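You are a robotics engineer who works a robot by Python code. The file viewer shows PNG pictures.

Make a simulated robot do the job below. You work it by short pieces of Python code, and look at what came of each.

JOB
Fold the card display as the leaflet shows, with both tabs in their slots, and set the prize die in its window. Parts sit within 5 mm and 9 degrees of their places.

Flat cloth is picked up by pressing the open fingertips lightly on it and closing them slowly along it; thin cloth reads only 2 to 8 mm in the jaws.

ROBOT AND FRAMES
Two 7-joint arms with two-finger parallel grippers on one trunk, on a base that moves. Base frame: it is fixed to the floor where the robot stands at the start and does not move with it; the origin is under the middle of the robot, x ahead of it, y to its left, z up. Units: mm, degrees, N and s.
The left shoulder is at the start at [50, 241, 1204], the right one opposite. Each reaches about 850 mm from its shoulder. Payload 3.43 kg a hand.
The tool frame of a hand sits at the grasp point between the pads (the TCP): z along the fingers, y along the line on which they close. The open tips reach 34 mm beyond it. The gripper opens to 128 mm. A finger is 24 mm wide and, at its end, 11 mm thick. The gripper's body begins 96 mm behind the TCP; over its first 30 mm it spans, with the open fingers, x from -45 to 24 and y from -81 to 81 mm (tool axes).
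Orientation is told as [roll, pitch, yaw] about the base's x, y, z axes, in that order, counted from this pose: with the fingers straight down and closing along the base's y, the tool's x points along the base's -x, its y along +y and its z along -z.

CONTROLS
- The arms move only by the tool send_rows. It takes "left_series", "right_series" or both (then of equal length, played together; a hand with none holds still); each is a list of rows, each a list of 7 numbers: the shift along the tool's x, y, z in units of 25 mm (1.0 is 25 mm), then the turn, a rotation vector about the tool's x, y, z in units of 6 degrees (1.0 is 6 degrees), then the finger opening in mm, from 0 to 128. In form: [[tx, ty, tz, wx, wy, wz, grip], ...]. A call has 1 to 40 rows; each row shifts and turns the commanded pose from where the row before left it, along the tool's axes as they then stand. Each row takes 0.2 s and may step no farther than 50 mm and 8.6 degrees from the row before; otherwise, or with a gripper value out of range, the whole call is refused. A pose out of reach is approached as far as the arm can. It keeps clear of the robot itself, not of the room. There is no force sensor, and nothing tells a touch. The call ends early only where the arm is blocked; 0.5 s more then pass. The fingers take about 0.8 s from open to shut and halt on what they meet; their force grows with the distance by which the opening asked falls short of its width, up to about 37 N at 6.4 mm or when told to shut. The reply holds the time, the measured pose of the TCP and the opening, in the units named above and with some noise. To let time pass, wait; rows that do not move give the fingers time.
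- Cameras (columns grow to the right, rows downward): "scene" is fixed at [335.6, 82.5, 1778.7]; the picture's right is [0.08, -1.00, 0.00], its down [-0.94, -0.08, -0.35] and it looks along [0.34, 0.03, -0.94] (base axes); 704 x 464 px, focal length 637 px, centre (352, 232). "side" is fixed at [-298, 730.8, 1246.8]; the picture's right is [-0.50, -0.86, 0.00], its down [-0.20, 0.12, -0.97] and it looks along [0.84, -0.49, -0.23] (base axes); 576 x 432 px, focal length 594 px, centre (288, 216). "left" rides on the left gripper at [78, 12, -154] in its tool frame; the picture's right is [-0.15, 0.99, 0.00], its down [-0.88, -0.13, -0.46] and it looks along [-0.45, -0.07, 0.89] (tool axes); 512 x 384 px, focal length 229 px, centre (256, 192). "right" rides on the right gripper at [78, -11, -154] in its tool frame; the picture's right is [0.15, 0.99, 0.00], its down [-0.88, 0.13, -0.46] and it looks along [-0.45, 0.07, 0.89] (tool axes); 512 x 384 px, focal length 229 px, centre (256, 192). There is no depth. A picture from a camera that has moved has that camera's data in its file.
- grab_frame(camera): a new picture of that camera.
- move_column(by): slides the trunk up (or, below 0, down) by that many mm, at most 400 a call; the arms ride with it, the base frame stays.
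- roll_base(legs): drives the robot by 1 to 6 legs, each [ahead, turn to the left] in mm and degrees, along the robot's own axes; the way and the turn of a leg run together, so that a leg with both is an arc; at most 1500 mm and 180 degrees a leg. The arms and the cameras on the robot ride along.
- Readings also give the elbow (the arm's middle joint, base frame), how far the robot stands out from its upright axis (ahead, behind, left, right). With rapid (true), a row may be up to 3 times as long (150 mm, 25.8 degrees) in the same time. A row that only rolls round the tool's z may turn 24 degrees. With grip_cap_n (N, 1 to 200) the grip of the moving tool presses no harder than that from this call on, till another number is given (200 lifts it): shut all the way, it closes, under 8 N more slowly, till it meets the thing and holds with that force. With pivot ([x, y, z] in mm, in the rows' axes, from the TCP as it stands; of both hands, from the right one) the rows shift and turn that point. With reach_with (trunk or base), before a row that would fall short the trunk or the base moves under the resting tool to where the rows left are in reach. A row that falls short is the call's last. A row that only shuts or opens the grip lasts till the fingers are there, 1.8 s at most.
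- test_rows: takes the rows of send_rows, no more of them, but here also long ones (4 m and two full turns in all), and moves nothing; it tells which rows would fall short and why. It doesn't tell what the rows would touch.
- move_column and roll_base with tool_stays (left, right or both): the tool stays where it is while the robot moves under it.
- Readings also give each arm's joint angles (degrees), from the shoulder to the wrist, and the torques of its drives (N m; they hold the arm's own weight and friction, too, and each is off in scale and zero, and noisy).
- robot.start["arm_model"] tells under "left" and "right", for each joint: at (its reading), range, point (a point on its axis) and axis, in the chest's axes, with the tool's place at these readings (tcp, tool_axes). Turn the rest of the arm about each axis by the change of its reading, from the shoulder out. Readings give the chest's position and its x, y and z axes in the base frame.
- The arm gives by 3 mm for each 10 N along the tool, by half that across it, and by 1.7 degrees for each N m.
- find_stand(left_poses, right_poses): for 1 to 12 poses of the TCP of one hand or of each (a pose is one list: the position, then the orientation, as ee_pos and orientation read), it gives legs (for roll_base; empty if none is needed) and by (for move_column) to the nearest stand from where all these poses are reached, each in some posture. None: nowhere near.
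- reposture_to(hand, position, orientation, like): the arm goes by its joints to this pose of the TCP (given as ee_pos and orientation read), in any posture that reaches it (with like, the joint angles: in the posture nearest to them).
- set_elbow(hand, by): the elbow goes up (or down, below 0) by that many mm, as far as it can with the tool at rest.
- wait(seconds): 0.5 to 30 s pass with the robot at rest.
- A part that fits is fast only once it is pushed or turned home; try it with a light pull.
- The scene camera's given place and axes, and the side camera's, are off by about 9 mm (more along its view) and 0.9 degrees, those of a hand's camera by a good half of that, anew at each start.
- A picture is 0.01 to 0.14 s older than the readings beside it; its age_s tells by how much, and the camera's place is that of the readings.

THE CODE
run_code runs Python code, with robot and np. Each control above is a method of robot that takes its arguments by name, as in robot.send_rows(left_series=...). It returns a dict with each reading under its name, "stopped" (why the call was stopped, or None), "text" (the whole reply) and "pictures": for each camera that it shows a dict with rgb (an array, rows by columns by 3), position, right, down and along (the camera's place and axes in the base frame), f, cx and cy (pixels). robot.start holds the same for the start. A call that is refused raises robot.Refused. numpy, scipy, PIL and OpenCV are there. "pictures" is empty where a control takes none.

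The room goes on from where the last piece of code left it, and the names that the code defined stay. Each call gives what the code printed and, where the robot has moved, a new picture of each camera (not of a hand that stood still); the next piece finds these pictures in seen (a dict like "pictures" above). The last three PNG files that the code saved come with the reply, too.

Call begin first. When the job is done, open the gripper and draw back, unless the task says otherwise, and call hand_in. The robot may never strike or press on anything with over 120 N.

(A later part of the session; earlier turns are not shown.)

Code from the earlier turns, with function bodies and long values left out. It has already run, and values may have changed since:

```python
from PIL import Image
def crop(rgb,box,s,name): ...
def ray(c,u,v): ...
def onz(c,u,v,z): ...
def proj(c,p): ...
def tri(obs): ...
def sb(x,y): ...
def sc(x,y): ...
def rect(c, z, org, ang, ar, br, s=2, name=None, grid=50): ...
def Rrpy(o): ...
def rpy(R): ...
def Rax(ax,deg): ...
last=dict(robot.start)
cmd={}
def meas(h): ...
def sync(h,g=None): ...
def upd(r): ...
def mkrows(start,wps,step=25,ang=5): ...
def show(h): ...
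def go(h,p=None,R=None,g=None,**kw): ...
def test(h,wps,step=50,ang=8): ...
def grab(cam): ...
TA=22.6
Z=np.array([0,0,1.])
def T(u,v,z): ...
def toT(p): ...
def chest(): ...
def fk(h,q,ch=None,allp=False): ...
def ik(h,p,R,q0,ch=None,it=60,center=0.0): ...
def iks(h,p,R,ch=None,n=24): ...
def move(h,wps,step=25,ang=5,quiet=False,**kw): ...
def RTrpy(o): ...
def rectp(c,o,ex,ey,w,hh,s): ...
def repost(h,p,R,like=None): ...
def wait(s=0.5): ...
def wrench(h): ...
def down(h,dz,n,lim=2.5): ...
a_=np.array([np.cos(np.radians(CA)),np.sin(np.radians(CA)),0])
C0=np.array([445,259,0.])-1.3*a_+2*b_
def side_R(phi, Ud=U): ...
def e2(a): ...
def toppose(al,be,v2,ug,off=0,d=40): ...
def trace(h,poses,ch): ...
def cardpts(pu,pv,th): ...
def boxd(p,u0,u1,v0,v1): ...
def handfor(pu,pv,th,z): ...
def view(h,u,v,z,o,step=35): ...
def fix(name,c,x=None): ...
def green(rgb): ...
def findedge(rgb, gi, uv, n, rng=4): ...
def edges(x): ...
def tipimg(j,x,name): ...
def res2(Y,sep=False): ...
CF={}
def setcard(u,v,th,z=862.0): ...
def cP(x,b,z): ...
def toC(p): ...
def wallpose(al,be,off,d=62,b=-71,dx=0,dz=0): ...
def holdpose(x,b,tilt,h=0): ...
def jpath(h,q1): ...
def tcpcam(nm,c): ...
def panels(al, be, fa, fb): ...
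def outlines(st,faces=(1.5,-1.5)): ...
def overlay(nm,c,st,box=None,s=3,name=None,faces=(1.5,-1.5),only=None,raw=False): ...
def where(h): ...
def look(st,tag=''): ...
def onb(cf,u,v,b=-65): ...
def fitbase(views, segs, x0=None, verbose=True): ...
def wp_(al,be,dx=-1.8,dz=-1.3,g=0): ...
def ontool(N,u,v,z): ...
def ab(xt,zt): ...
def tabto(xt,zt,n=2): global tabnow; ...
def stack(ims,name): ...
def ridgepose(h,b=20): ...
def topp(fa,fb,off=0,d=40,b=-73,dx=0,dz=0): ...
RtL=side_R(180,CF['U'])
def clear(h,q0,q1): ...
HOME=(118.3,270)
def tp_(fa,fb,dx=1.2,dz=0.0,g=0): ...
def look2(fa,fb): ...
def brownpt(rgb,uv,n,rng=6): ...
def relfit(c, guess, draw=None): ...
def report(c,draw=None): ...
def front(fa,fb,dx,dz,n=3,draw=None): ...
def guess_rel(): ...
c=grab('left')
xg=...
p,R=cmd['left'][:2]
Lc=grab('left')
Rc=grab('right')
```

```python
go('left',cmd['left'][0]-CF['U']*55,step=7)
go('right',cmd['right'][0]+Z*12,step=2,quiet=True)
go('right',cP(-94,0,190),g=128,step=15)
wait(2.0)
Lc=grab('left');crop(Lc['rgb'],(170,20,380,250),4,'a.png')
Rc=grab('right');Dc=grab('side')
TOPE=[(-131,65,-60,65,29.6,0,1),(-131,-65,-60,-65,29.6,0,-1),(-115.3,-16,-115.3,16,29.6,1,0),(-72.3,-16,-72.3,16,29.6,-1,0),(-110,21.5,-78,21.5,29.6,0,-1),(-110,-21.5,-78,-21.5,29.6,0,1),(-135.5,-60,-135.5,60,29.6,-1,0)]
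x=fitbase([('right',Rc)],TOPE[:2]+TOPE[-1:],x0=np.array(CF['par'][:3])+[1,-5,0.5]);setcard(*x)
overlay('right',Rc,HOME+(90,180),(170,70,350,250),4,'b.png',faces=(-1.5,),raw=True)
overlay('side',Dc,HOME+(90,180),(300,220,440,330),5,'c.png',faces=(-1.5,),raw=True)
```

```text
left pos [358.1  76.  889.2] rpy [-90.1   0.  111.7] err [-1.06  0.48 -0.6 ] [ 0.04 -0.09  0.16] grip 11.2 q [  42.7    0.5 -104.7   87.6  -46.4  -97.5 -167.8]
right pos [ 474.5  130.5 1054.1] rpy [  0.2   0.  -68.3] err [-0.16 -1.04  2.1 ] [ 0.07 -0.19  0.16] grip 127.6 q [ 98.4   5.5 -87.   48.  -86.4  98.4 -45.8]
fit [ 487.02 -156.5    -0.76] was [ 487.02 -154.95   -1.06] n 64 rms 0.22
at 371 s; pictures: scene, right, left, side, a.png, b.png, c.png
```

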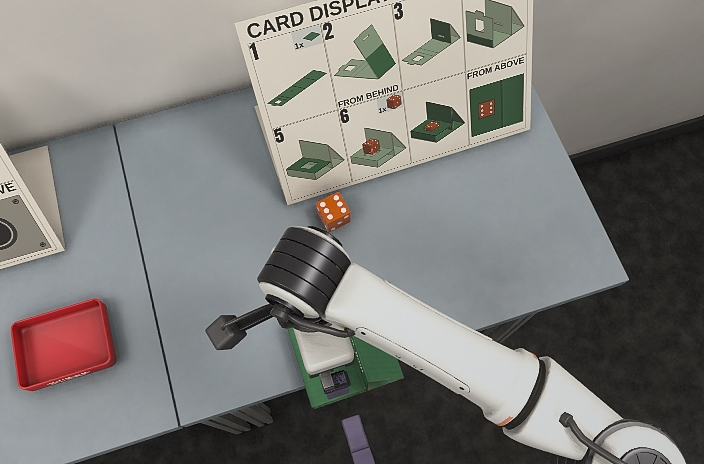

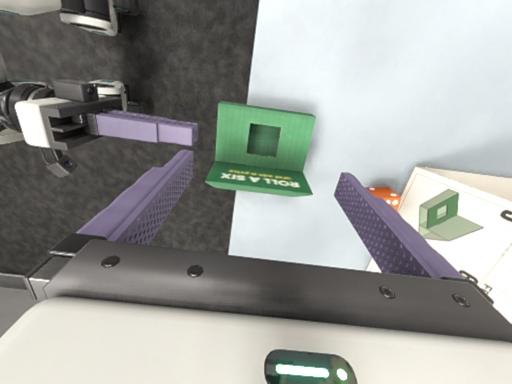

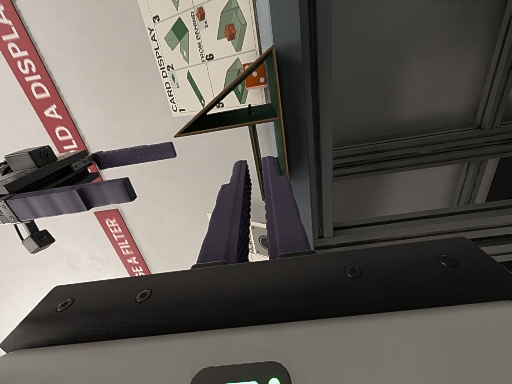

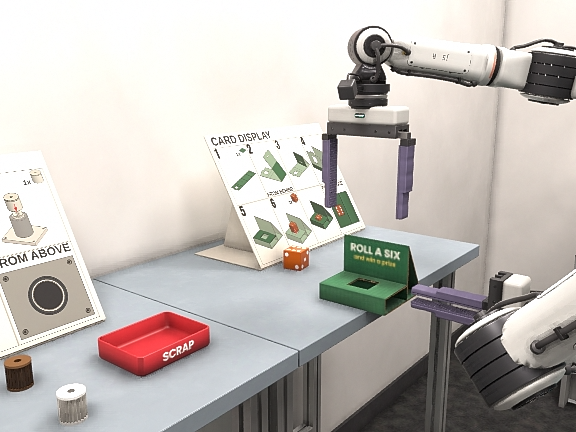

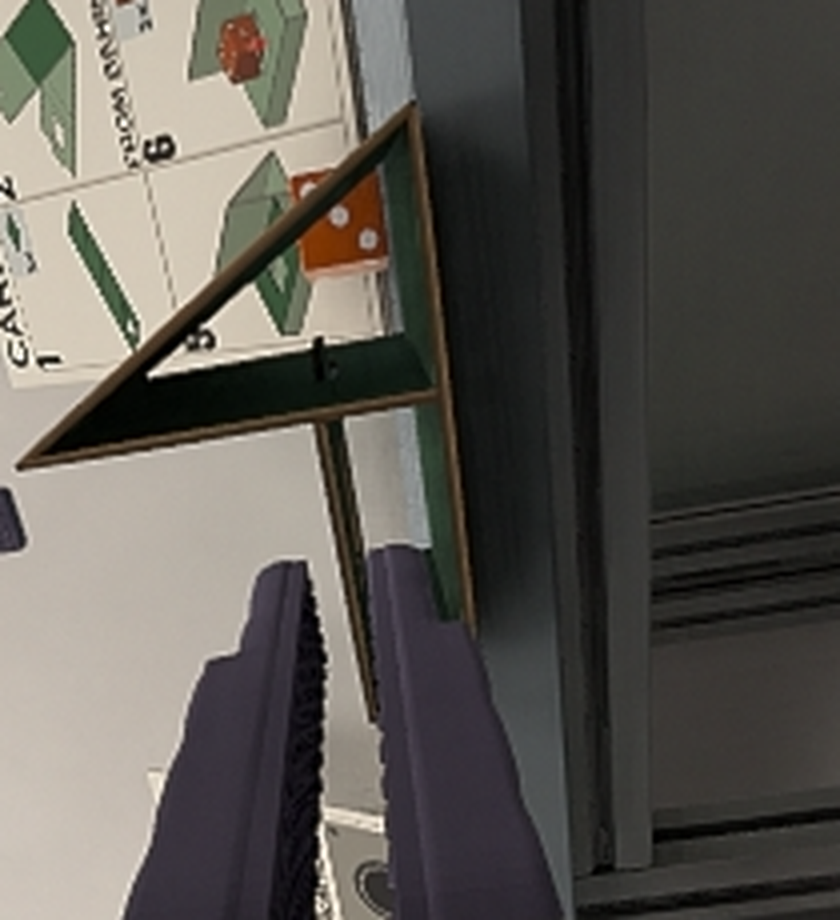

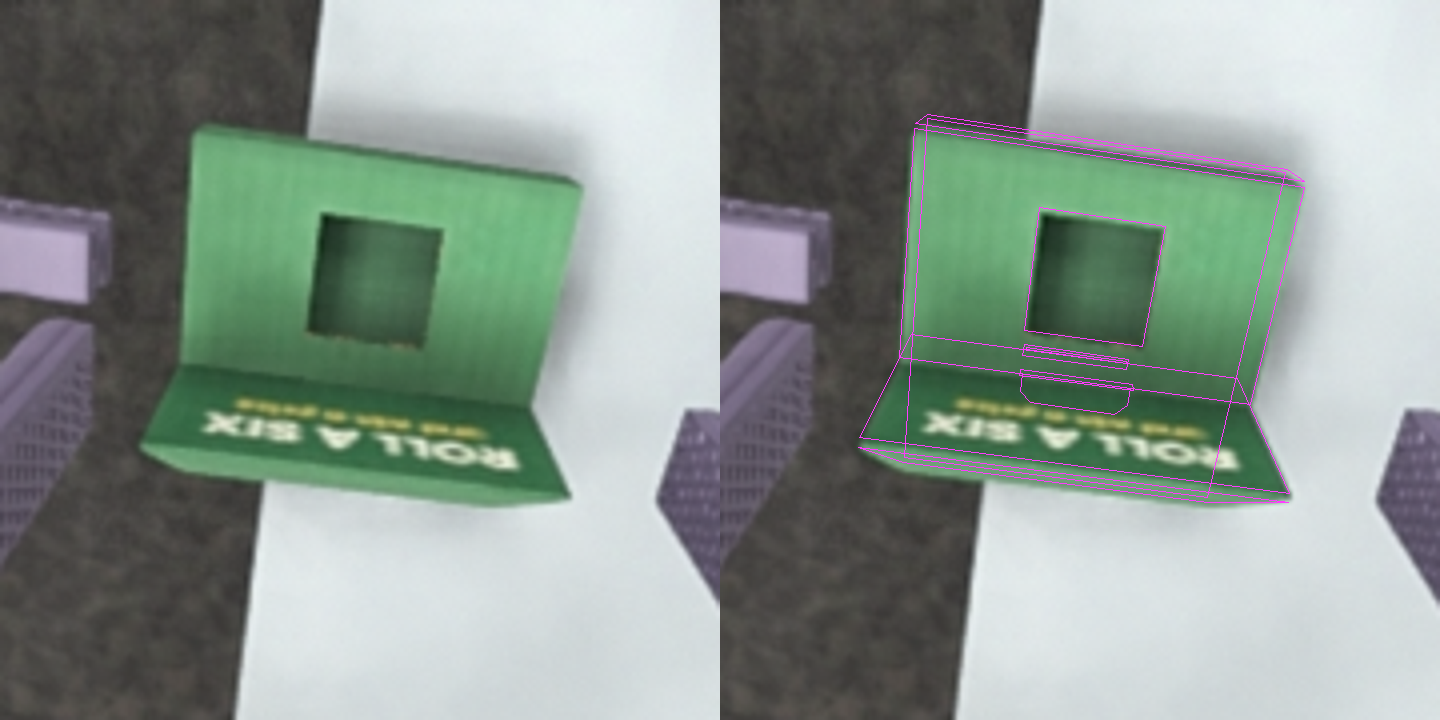

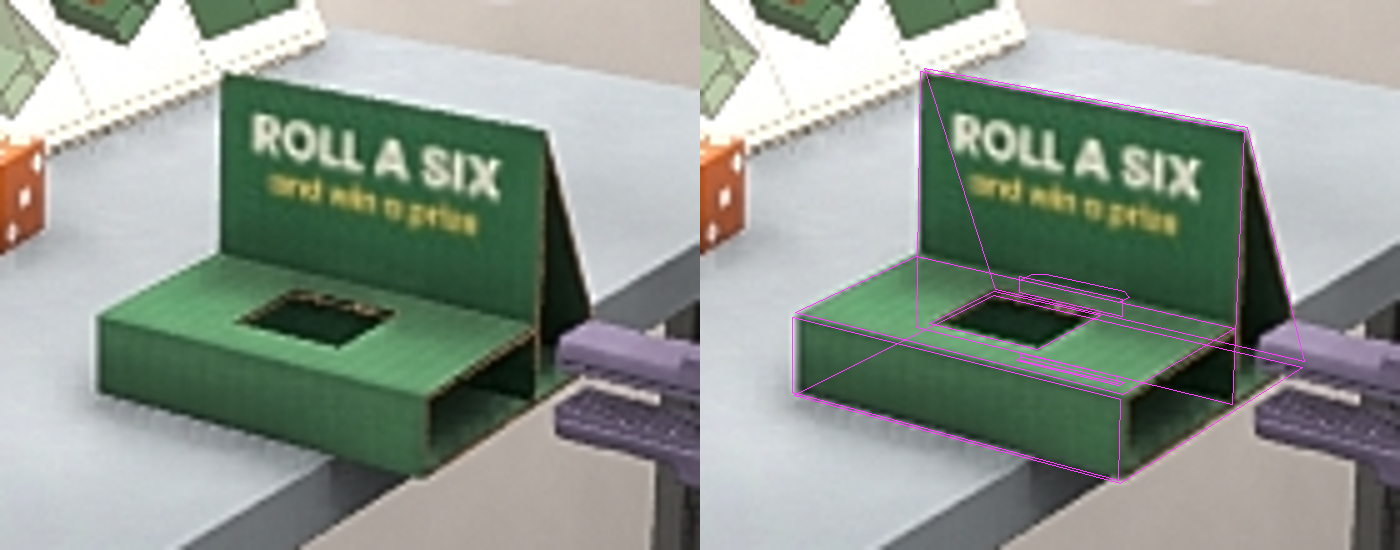

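```python
ok=go('left',T(320,60,900),side_R(40,CF['U']),24,step=25,ang=7)
ok=ok and go('left',T(330,220,980),side_R(120,CF['U']),step=25,ang=7)
ok=ok and go('left',T(340,400,1040),RtL,step=25,ang=7)
pv=T(280,330,1150);Rv=RTrpy([0,-10,-80])
q1,e1,m1=ik('left',pv,Rv,[125.3,71.6,-96.9,107.4,116.3,-103.7,-39.7]);cl=clear('left',np.array(last['left_joint angles']),q1);print(cl)
if ok and cl[0]>60:
    ok=repost('left',pv,Rv,q1)
    ok=ok and go('right',T(300,-150,1080),step=25)
    if ok:
        r=upd(robot.roll_base(legs=[[220,0]]));print(r['robot x, y, heading'],r['stopped'])
        wait(0.5);sync('left');sync('right');show('left');show('right')
```

```text
left pos [271.9 180.  899.8] rpy [-90.3  40.3 111.5] err [-0.47  1.63 -0.2 ] [-0.19 -0.32 -0.14] grip 24.5 q [  36.2   25.5 -102.9  112.6  -58.8  -97.  -130.8]
left pos [219.3 331.5 979.8] rpy [ 89.7  60.  -68.4] err [-0.81  1.58 -0.2 ] [-0.06  0.14  0.02] grip 24.5 q [ 32.9  62.5 -89.1 136.6 -57.5 -79.8 -46.9]
left pos [ 158.4  500.9 1040.2] rpy [ 89.9   0.  -68.5] err [-1.77  0.96  0.2 ] [-0.04  0.09 -0.32] grip 24.5 q [ 40.7 100.6 -87.3 133.2 -63.8 -54.   49.4]
(102, 1027)
left pos [ 131.9  412.8 1149.1] rpy [  0.   -9.8 -57.4] err [ 0.22  0.54 -0.9 ] [ 0.17  0.11 -0.  ] grip 24.5 q [ 126.6   71.6  -99.7  107.9  115.9 -102.5  -39.5]
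right pos [ 335.9  -22.6 1081.3] rpy [  0.3   0.1 -68.3] err [1.29 0.59 1.3 ] [ 0.2  -0.24  0.16] grip 127.6 q [100.6  40.  -80.  110.7 -76.5 102.5 -15.9]
[107.2, 47.7, 23.1] None
left pos [ 334.5  498.2 1150.4] rpy [  0.   -9.8 -57.2] err [0. 0. 0.] [0. 0. 0.] grip 24.5 q [ 128.1   70.8 -100.1  106.9  116.7 -103.4  -39.4]
right pos [ 537.4   63.7 1080.2] rpy [  0.1   0.  -68.2] err [0. 0. 0.] [0. 0. 0.] grip 127.6 q [100.5  39.9 -80.1 110.7 -76.4 102.5 -15.8]
at 387 s; pictures: scene, right, left, side
```

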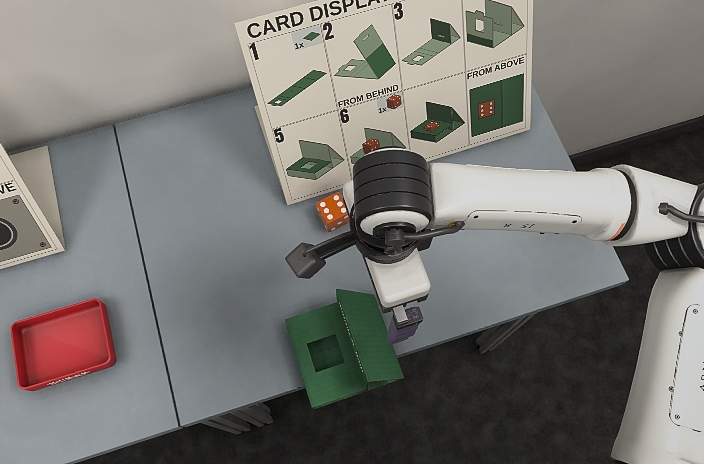

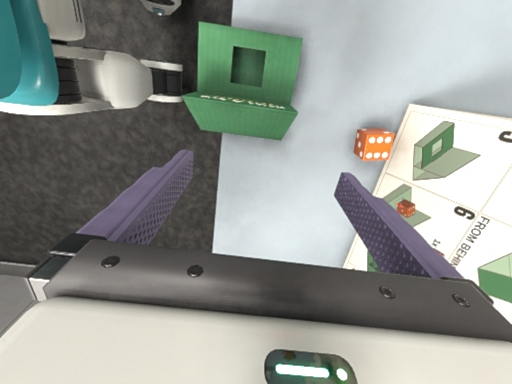

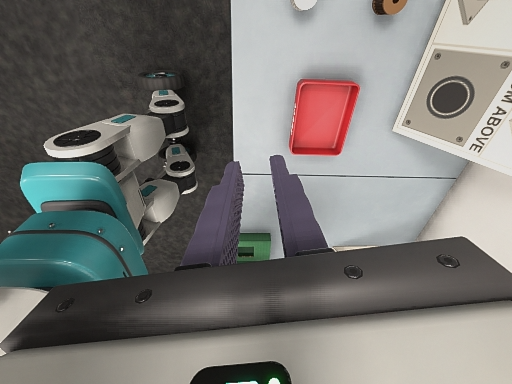

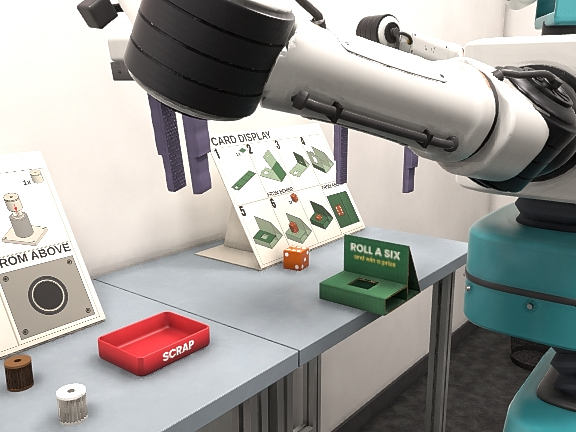

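```python
Sc=grab('scene');Rc=grab('right')
TOPO=[(-131,65,-62,65,29.6,0,1),(-135.6,-60,-135.6,60,29.6,-1,0),(-2,-60,-2,-59,0,1,0)][:2]+[(-131,-65,-62,-65,29.6,0,-1)]
x1=fitbase([('scene',Sc)],TOPO[:2]);x2=fitbase([('right',Rc)],TOPO)
overlay('scene',Sc,HOME+(90,180),(270,275,420,420),5,'a.png',faces=(-1.5,),raw=True)
rect(fix('right',Rc),860.5+40,(0,0),TA,(640,740),(-190,-90),8,'b.png',grid=10)
print(toT(C0+240.8*a_))
def overtop(x,b,z):
    zz=-Z;xx=-CF['X'];return cP(x,b,z),np.column_stack([xx,np.cross(zz,xx),zz])
go('right',*overtop(-95,-43.25,160),60,step=25)
go('right',*overtop(-95,-43.25,72),step=12);wait(0.8)
Rc=where('right')
overlay('right',Rc,HOME+(90,180),(170,90,400,260),4,'c.png',faces=(-1.5,))
```

```text
fit [ 487.66 -158.25   -0.39] was [ 487.02 -156.5    -0.76] n 47 rms 0.09
fit [ 488.31 -158.54   -0.56] was [ 487.02 -156.5    -0.76] n 64 rms 0.12
[746.84  30.13   0.  ]
right pos [ 433.5  115.2 1019.6] rpy [  0.3   0.  -68.3] err [-0.78  0.43 -2.4 ] [ 0.11 -0.28 -0.14] grip 59.9 q [ 96.   26.8 -83.9 122.  -81.   94.6   7.1]
right pos [433.9 115.6 934.3] rpy [  0.2   0.1 -68.3] err [-0.38  0.83  0.3 ] [ 0.17 -0.15 -0.14] grip 59.9 q [ 88.4  27.  -93.3 123.  -93.6  87.3   7.3]
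right card frame: cmd [-95.   -43.25  72.  ] read [-96.04 -43.35  72.3 ] cam [-95.61 -43.56  71.51] rot err cam [ 0.13  0.26 -0.05]
at 392 s; pictures: scene, right, side, a.png, b.png, c.png
```

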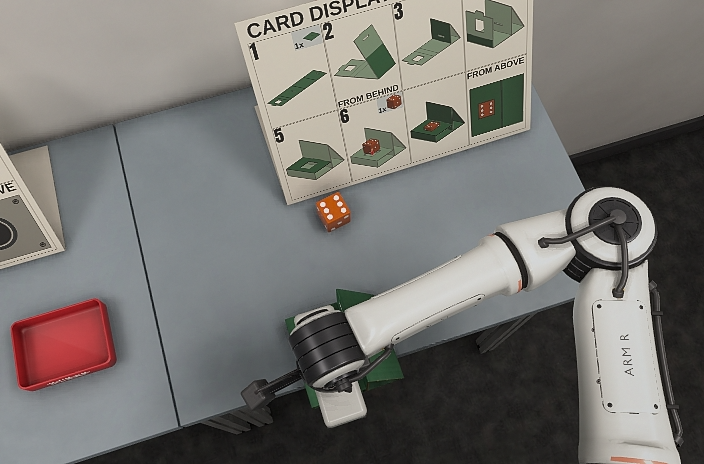

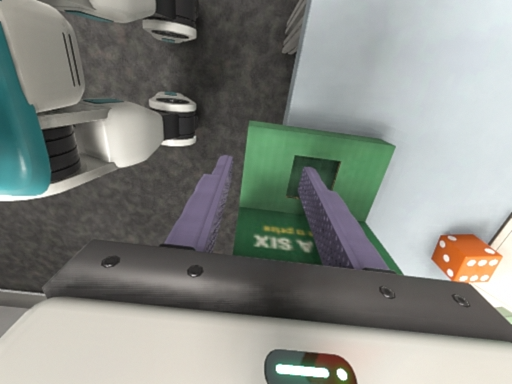

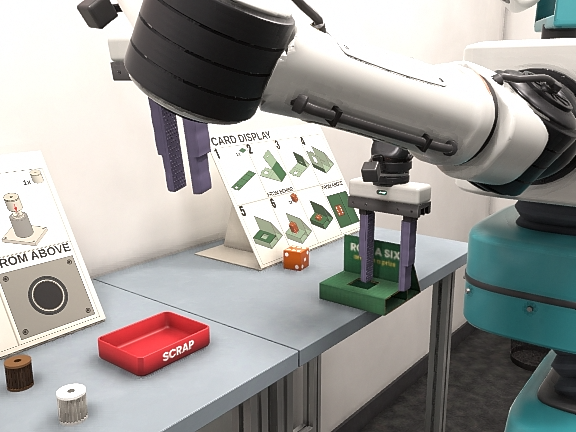

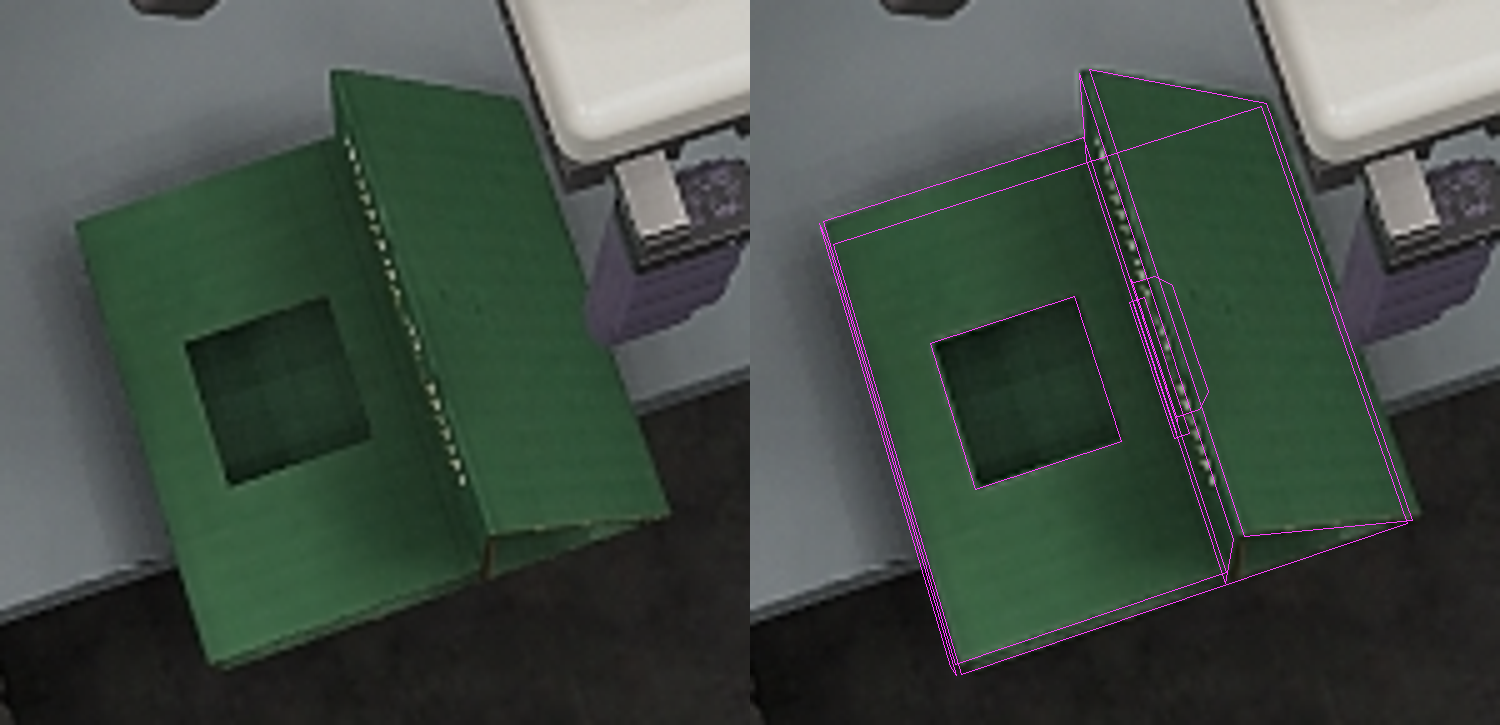

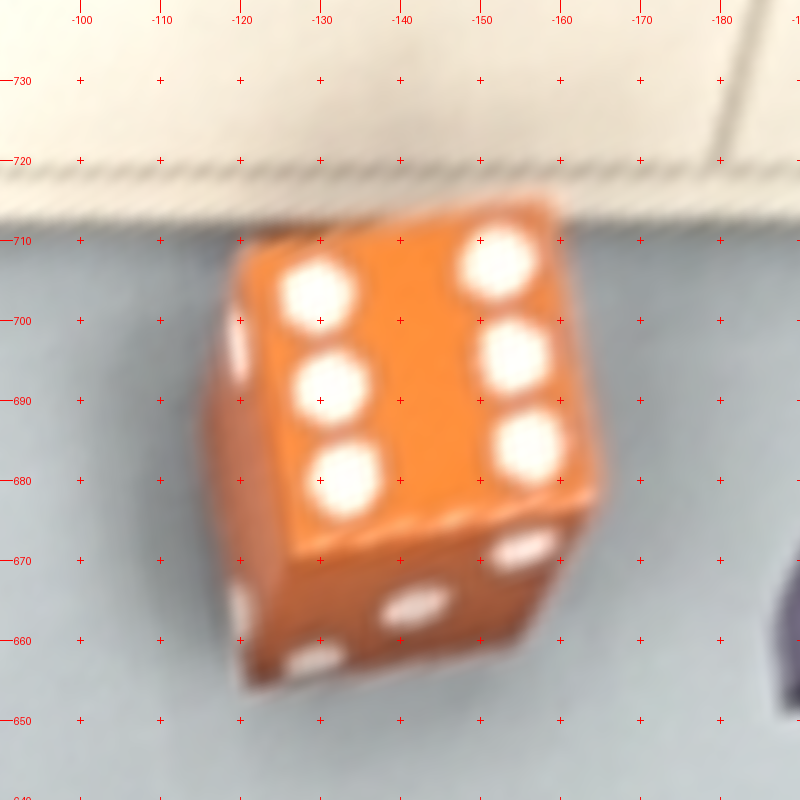

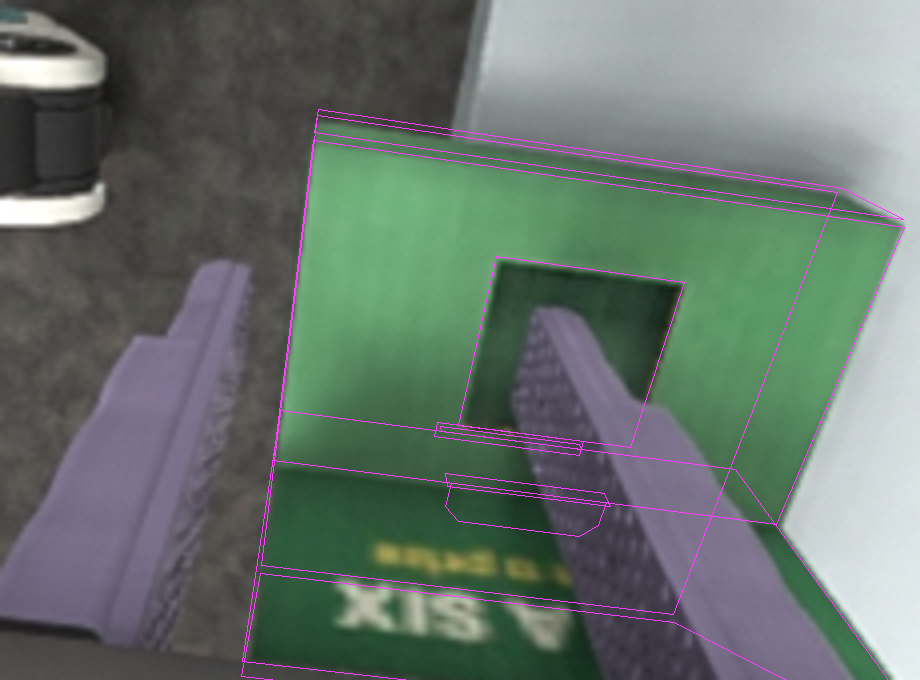

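```python
setcard(487.7,-158.0,-0.5)
go('right',*overtop(-93.8,-43.25,47),step=6);wait(0.5)
go('right',g=30,grip_cap_n=18);wait(1.5);show('right')
def carry(wu,wv,th,dz):
    # pose of the hand for the window's centre at (wu,wv) and the card turned to th
    Xc=T(*e2(th-90),0);Uc=T(*e2(th),0)
    return T(wu,wv,862+47+dz)-43.25*Uc,np.column_stack([-Xc,np.cross(-Z,-Xc),-Z]),30
w0=toT(cP(-93.8,0,0));print(w0)
if 40<last['right_grip_width']<45:
    move('right',[carry(w0[0],w0[1],-0.5,4)],step=2);wait(0.5)
    move('right',[carry(560,-20,-0.5,4)],step=8);wait(0.5)
    Dc=grab('side');crop(Dc['rgb'],(250,200,430,330),6,'a.png')
    test('right',[carry(590,30,45,4),carry(654,45,82,4)])
```

```text
right pos [436.5 113.1 907.9] rpy [  0.2   0.1 -67.7] err [ 0.89  0.91 -1.1 ] [ 0.17 -0.15  0.2 ] grip 59.9 q [ 85.7  27.4 -96.  122.5 -97.6  85.3   6.3]
right pos [436.5 113.1 908.2] rpy [  0.2   0.1 -67.7] err [ 0.89  0.91 -0.8 ] [ 0.17 -0.15  0.2 ] grip 42.5 q [ 85.7  27.4 -95.9 122.5 -97.6  85.3   6.3]
right pos [436.5 113.1 908.2] rpy [  0.2   0.1 -67.7] err [ 0.89  0.91 -0.8 ] [ 0.17 -0.15  0.2 ] grip 42.5 q [ 85.7  27.4 -95.9 122.5 -97.6  85.3   6.3]
[488.52 -64.2  862.  ]
right pos [434.7 112.9 911.7] rpy [  0.2   0.1 -67.8] err [-0.91  0.71 -1.3 ] [ 0.17 -0.15  0.1 ] grip 42.5 q [ 86.1  27.4 -95.5 122.6 -97.   85.6   6.4]
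right pos [484.4 181.  911.5] rpy [  0.2   0.1 -67.7] err [-0.21  0.53 -1.5 ] [ 0.17 -0.15  0.2 ] grip 42.5 q [ 86.1  18.1 -93.9 102.7 -94.8  85.7  -4.4]
11 every row is in reach
at 402 s; pictures: scene, right, side, a.png
```

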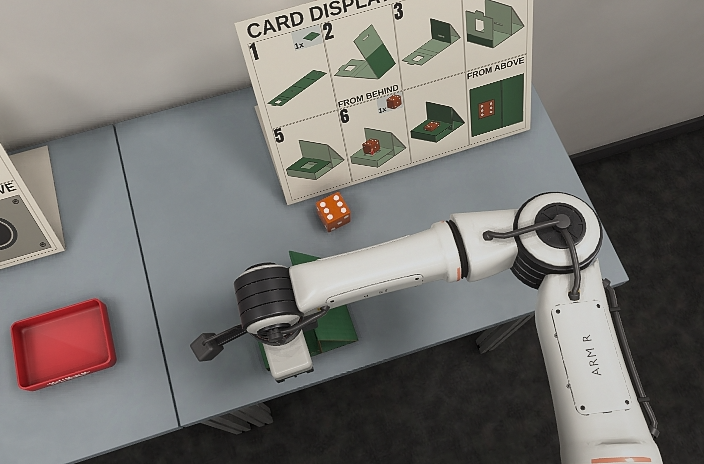

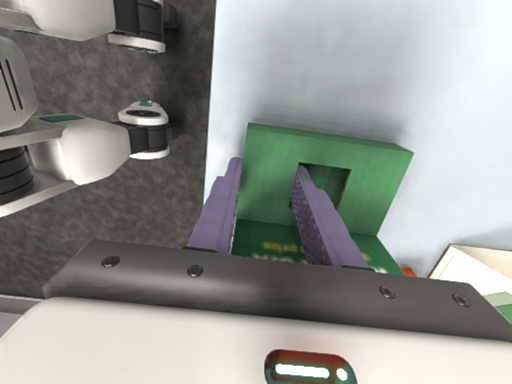

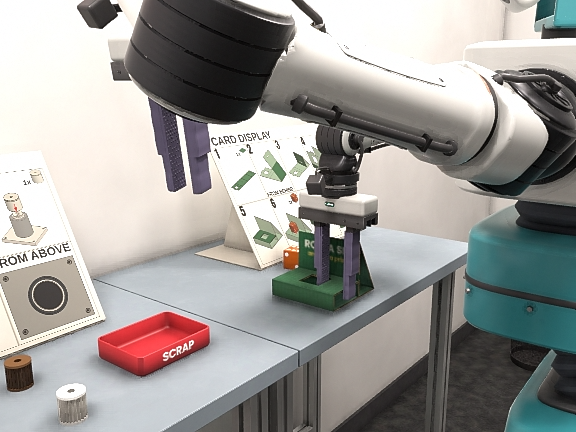

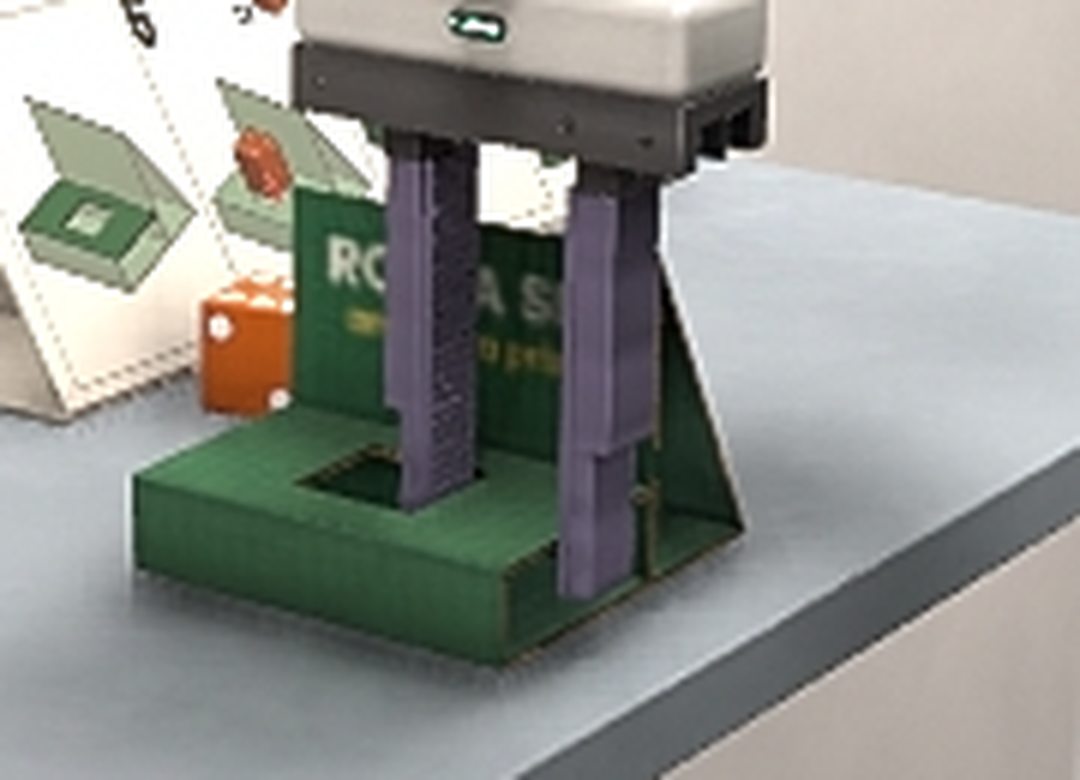

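```python
ok=move('right',[carry(570,30,15,4),carry(600,42,60,4),carry(654,45,82,4)],step=8,ang=3);wait(0.5)
show('right')
if ok:
    move('right',[carry(654,45,82,0)],step=1.5);wait(0.6);show('right');print(last['right_joint torques'])
```

```text
right pos [596.3 251.3 911. ] rpy [ 0.   0.  14.2] err [-1.09  0.28 -2.  ] [ 0.  -0.  -0.4] grip 42.5 q [  86.6    5.5  -93.6   65.4  -91.5   85.  -111.2]
right pos [596.8 251.  913.5] rpy [ 0.  -0.1 14.7] err [-0.59 -0.02  0.5 ] [ 0.03 -0.1   0.1 ] grip 42.5 q [  86.7    5.5  -93.5   65.2  -91.4   85.1 -111.9]
right pos [597.  252.5 909.8] rpy [-0.1 -0.1 14.6] err [-0.39  1.48  0.8 ] [-0.07 -0.12 -0.  ] grip 42.5 q [  86.4    5.3  -93.7   64.9  -91.6   84.8 -111.8]
right pos [596.9 252.5 909.6] rpy [-0.1 -0.1 14.6] err [-0.49  1.48  0.6 ] [-0.07 -0.12 -0.  ] grip 42.5 q [  86.4    5.2  -93.7   64.9  -91.6   84.8 -111.8]
[21.96, 0.0, 6.33, -0.81, 0.05, 0.03, -0.08]
at 410 s; pictures: scene, right, side
```

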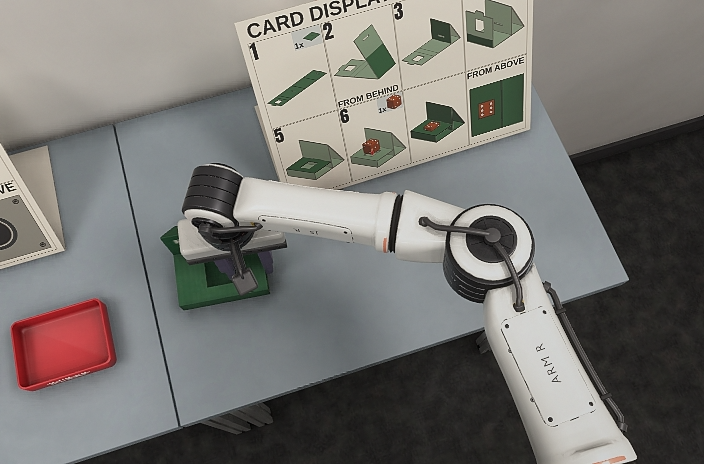

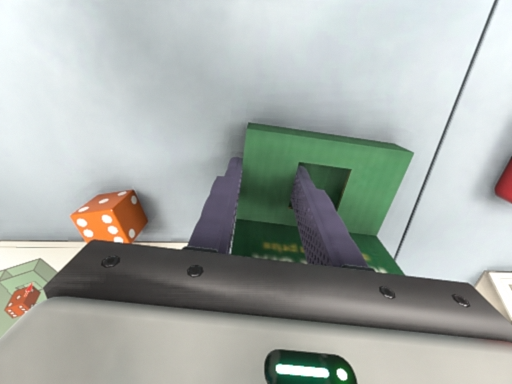

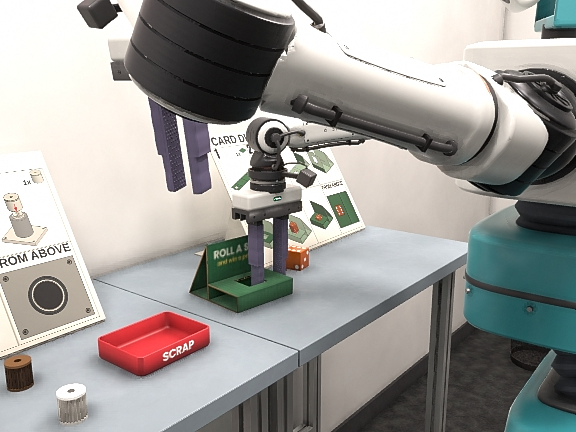

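```python
move('right',[carry(654,45,82,-1.2)],step=1.5);wait(0.5)
go('right',g=58,grip_cap_n=200);wait(0.8);show('right')
go('right',cmd['right'][0]+Z*40,step=6)
o2=np.array([654,45])+93.8*e2(82-90);setcard(o2[0],o2[1],82)
go('right',*overtop(-93.8,0,100),100,step=12);wait(1.0)
Rc=where('right')
x=fitbase([('right',Rc)],TOPO)
overlay('right',Rc,HOME+(90,180),(170,70,380,260),3.5,'a.png',faces=(-1.5,),raw=True)
rect(fix('right',Rc),862+29.9,CF['O'],TA+82-90,(-145,-45),(-75,75),7,'b.png',grid=10)
```

```text
right pos [595.6 251.7 906.1] rpy [-0.1 -0.1 14.6] err [-1.79  0.68 -1.7 ] [-0.07 -0.12 -0.  ] grip 42.5 q [  86.3    5.4  -93.8   65.   -91.7   84.7 -111.7]
right pos [595.6 251.5 906. ] rpy [-0.1  0.  14.6] err [-1.79  0.48 -1.8 ] [-0.1  -0.03 -0.  ] grip 58.4 q [  86.2    5.4  -93.8   65.1  -91.7   84.7 -111.7]
right pos [595.6 251.5 906.1] rpy [-0.1  0.  14.6] err [-1.79  0.48 -1.7 ] [-0.1  -0.03 -0.  ] grip 58.4 q [  86.3    5.4  -93.8   65.1  -91.7   84.7 -111.8]
right pos [597.7 251.4 947. ] rpy [-0.1  0.  14.6] err [ 0.31  0.38 -0.8 ] [-0.1  -0.03 -0.  ] grip 58.4 q [  89.7    5.6  -91.8   65.5  -89.5   88.2 -111.6]
right pos [586.5 293.3 961. ] rpy [-0.2  0.2 14.6] err [ 0.01  0.43 -1.  ] [-0.24  0.14  0.  ] grip 100.2 q [  90.9   -3.6  -91.    54.1  -88.5   89.9 -114. ]
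right card frame: cmd [-93.8  -0.  100. ] read [-93.63   0.19  98.9 ] cam [-94.29  -0.12  98.3 ] rot err cam [-0.08  0.15 -0.02]
fit [743.93  32.09  82.22] was [746.89  31.95  82.  ] n 50 rms 0.41
at 417 s; pictures: scene, right, side, a.png, b.png
```

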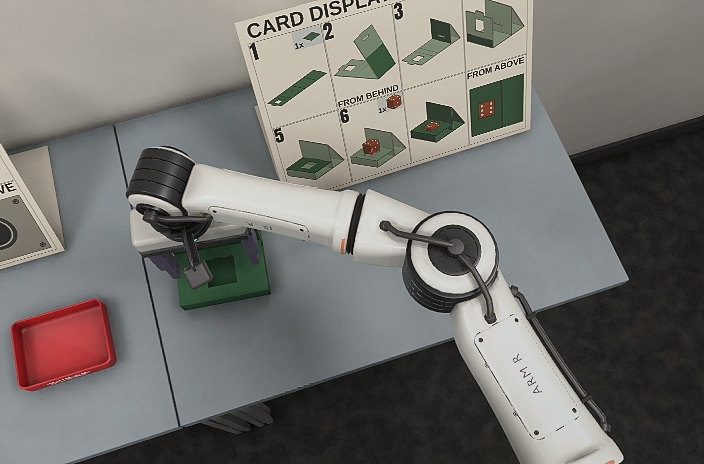

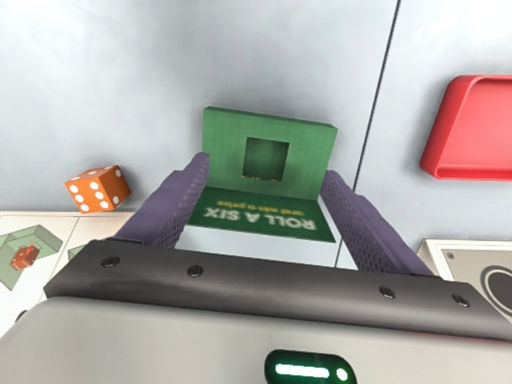

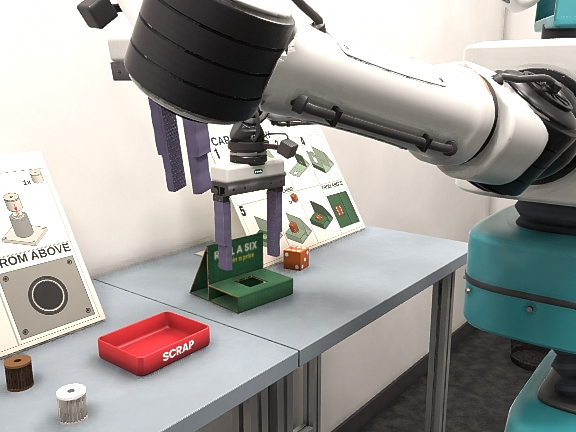

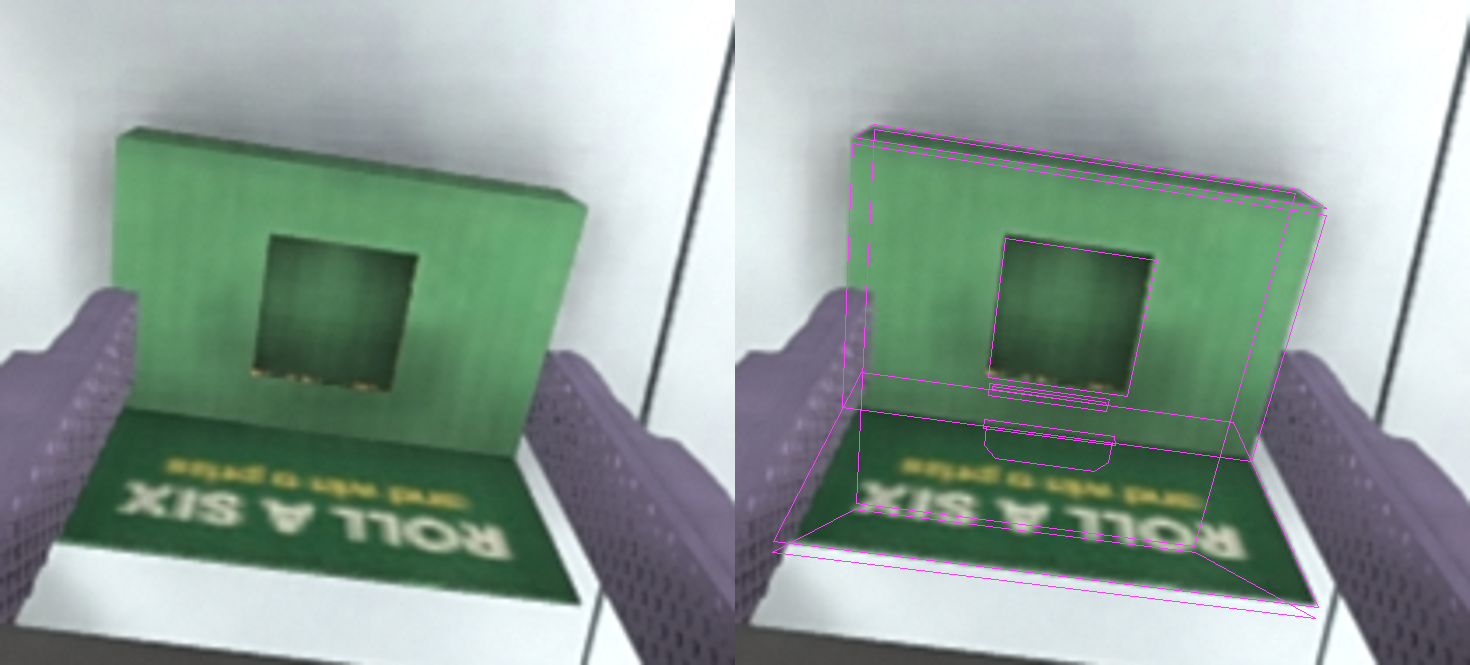

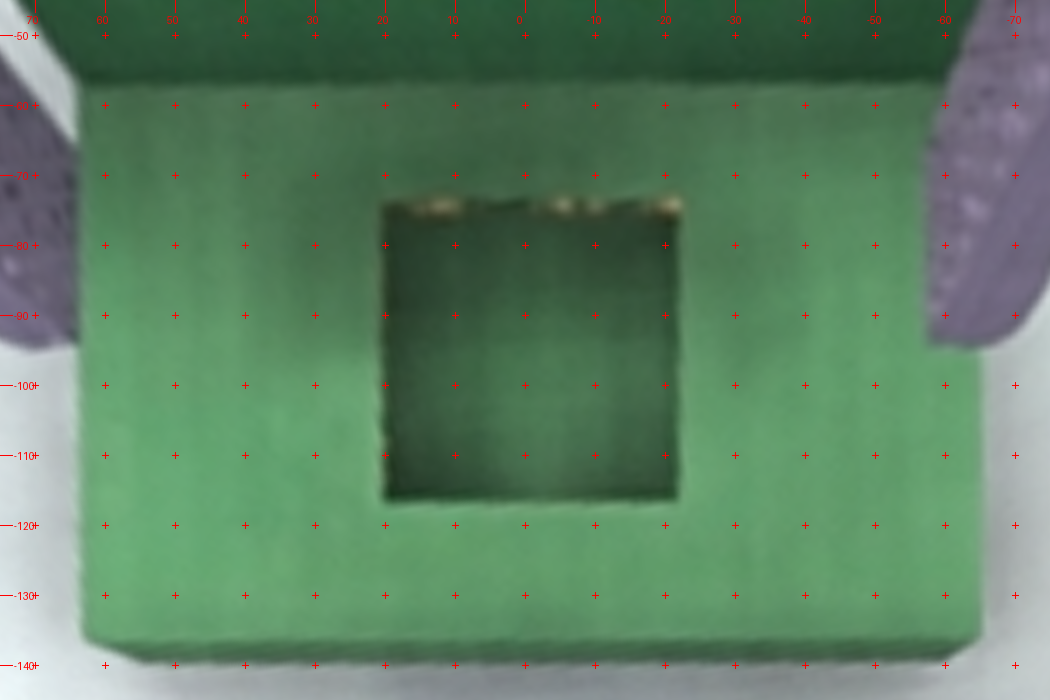

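```python
WIN=cP(-94.5,-0.8,0);print(toT(WIN))
def vert(u,v,z,th):
    Xc=T(*e2(th-90),0);return T(u,v,z),np.column_stack([-Xc,np.cross(-Z,-Xc),-Z])
go('right',cmd['right'][0]+Z*55,g=70,step=15,quiet=True)
go('right',*vert(660,-120,1010,20),step=20,ang=6,quiet=True)
go('right',*vert(690,-142.6,958,10.5),step=12);wait(1.0)
Rc=grab('right');pc,_=tcpcam('right',Rc);print(toT(pc),toT(meas('right')[0]))
rect(fix('right',Rc),899.5,T(693.5,-142.6,0),TA+10.5,(-45,45),(-55,55),9,'a.png',grid=10)
Sc=grab('scene')
```

```text
[653.2   44.31 862.  ]
right pos [691.3 132.7 957.1] rpy [  0.1   0.  -57. ] err [-0.52 -0.81 -0.9 ] [ 0.05 -0.08 -0.1 ] grip 70.2 q [ 91.6  23.2 -93.1  68.3 -87.7  88.3 -54.9]
[ 688.97 -140.94  955.38] [ 689.96 -142.38  956.6 ]
at 423 s; pictures: scene, right, side, a.png
```

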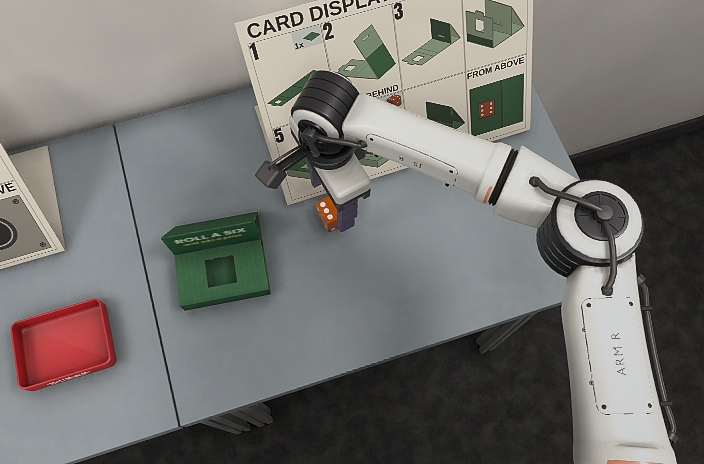

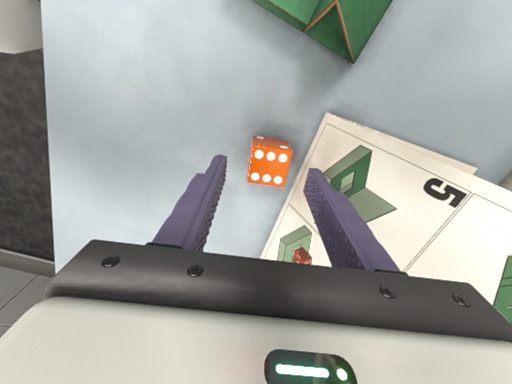

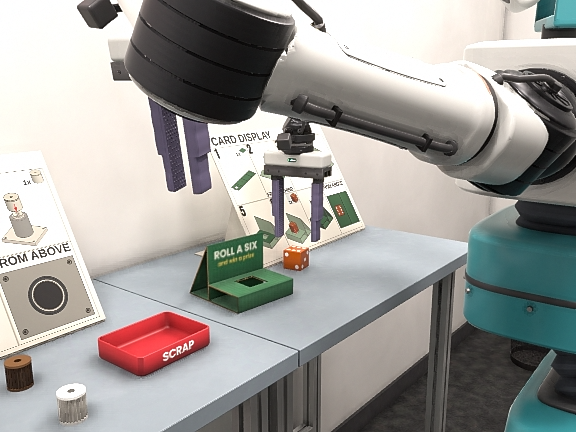

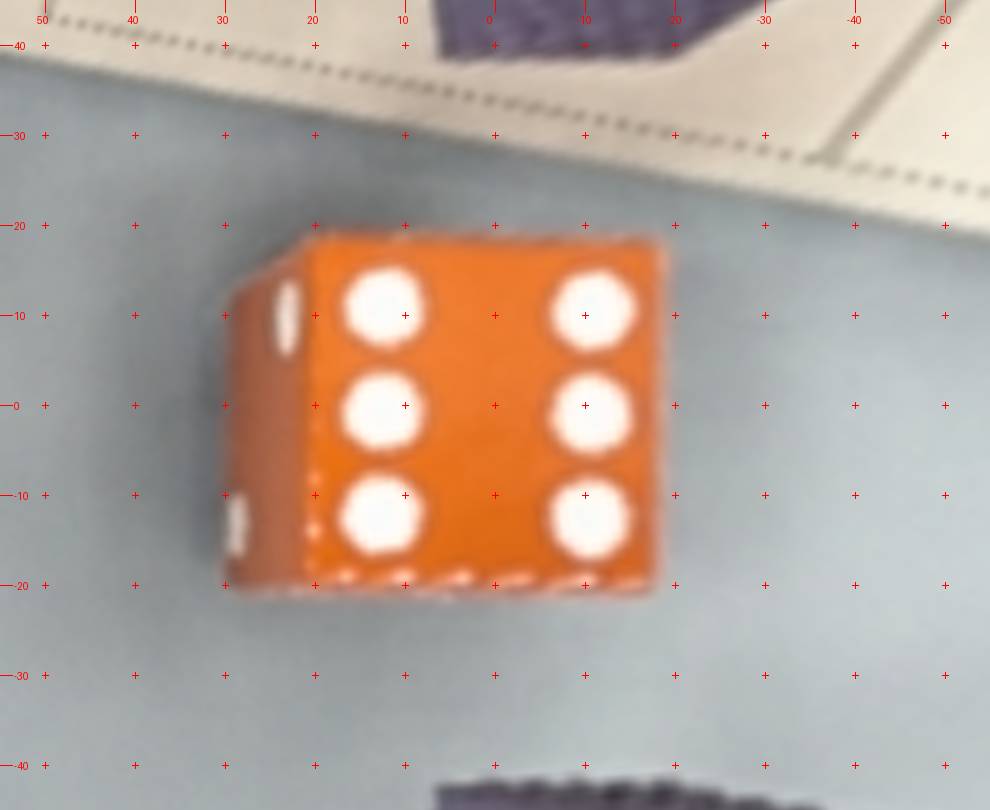

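```python
go('right',*vert(693.3,-142.5,950,9.9),56,step=6,quiet=True);wait(0.5)
go('right',*vert(693.3,-142.5,925.5,9.9),step=5);wait(0.6)
Rc=grab('right');pc,_=tcpcam('right',Rc);print(toT(pc),toT(meas('right')[0]))
go('right',g=25,grip_cap_n=25);wait(1.5);show('right')
Rg=grab('right');print(toT(tcpcam('right',Rg)[0]),toT(meas('right')[0]))
go('right',*vert(688,-142.5,945,9.9),step=5);wait(0.6)
Rc=grab('right')
W=Image.new('RGB',(1400,700));W.paste(Image.fromarray(Rg['rgb']).crop((215,115,325,225)).resize((700,700),Image.BICUBIC),(0,0));W.paste(Image.fromarray(Rc['rgb']).crop((215,115,325,225)).resize((700,700),Image.BICUBIC),(700,0));W.save('a.png')
```

```text
right pos [695.1 135.  924.7] rpy [  0.   -0.1 -57.5] err [ 0.28  0.13 -0.8 ] [-0.08 -0.05 -0.  ] grip 56.3 q [ 88.6  22.5 -94.2  66.7 -89.4  85.2 -55.3]
[ 693.17 -141.77  924.55] [ 693.53 -142.14  924.7 ]
right pos [694.8 135.4 924.7] rpy [  0.1   0.  -57.5] err [-0.02  0.53 -0.8 ] [ 0.05 -0.08 -0.  ] grip 39.4 q [ 88.6  22.5 -94.2  66.7 -89.4  85.2 -55.2]
right pos [694.9 135.4 924.7] rpy [  0.1   0.  -57.5] err [ 0.08  0.53 -0.8 ] [ 0.05 -0.08 -0.  ] grip 39.4 q [ 88.6  22.5 -94.2  66.7 -89.4  85.2 -55.3]
[ 693.14 -141.78  924.51] [ 693.57 -142.04  924.7 ]
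right pos [690.2 132.5 945.1] rpy [  0.1  -0.1 -57.5] err [ 0.27 -0.34  0.1 ] [-0.03 -0.14  0.  ] grip 39.4 q [ 90.5  23.5 -93.4  69.  -88.5  87.2 -54.1]
at 431 s; pictures: scene, right, side, a.png
```

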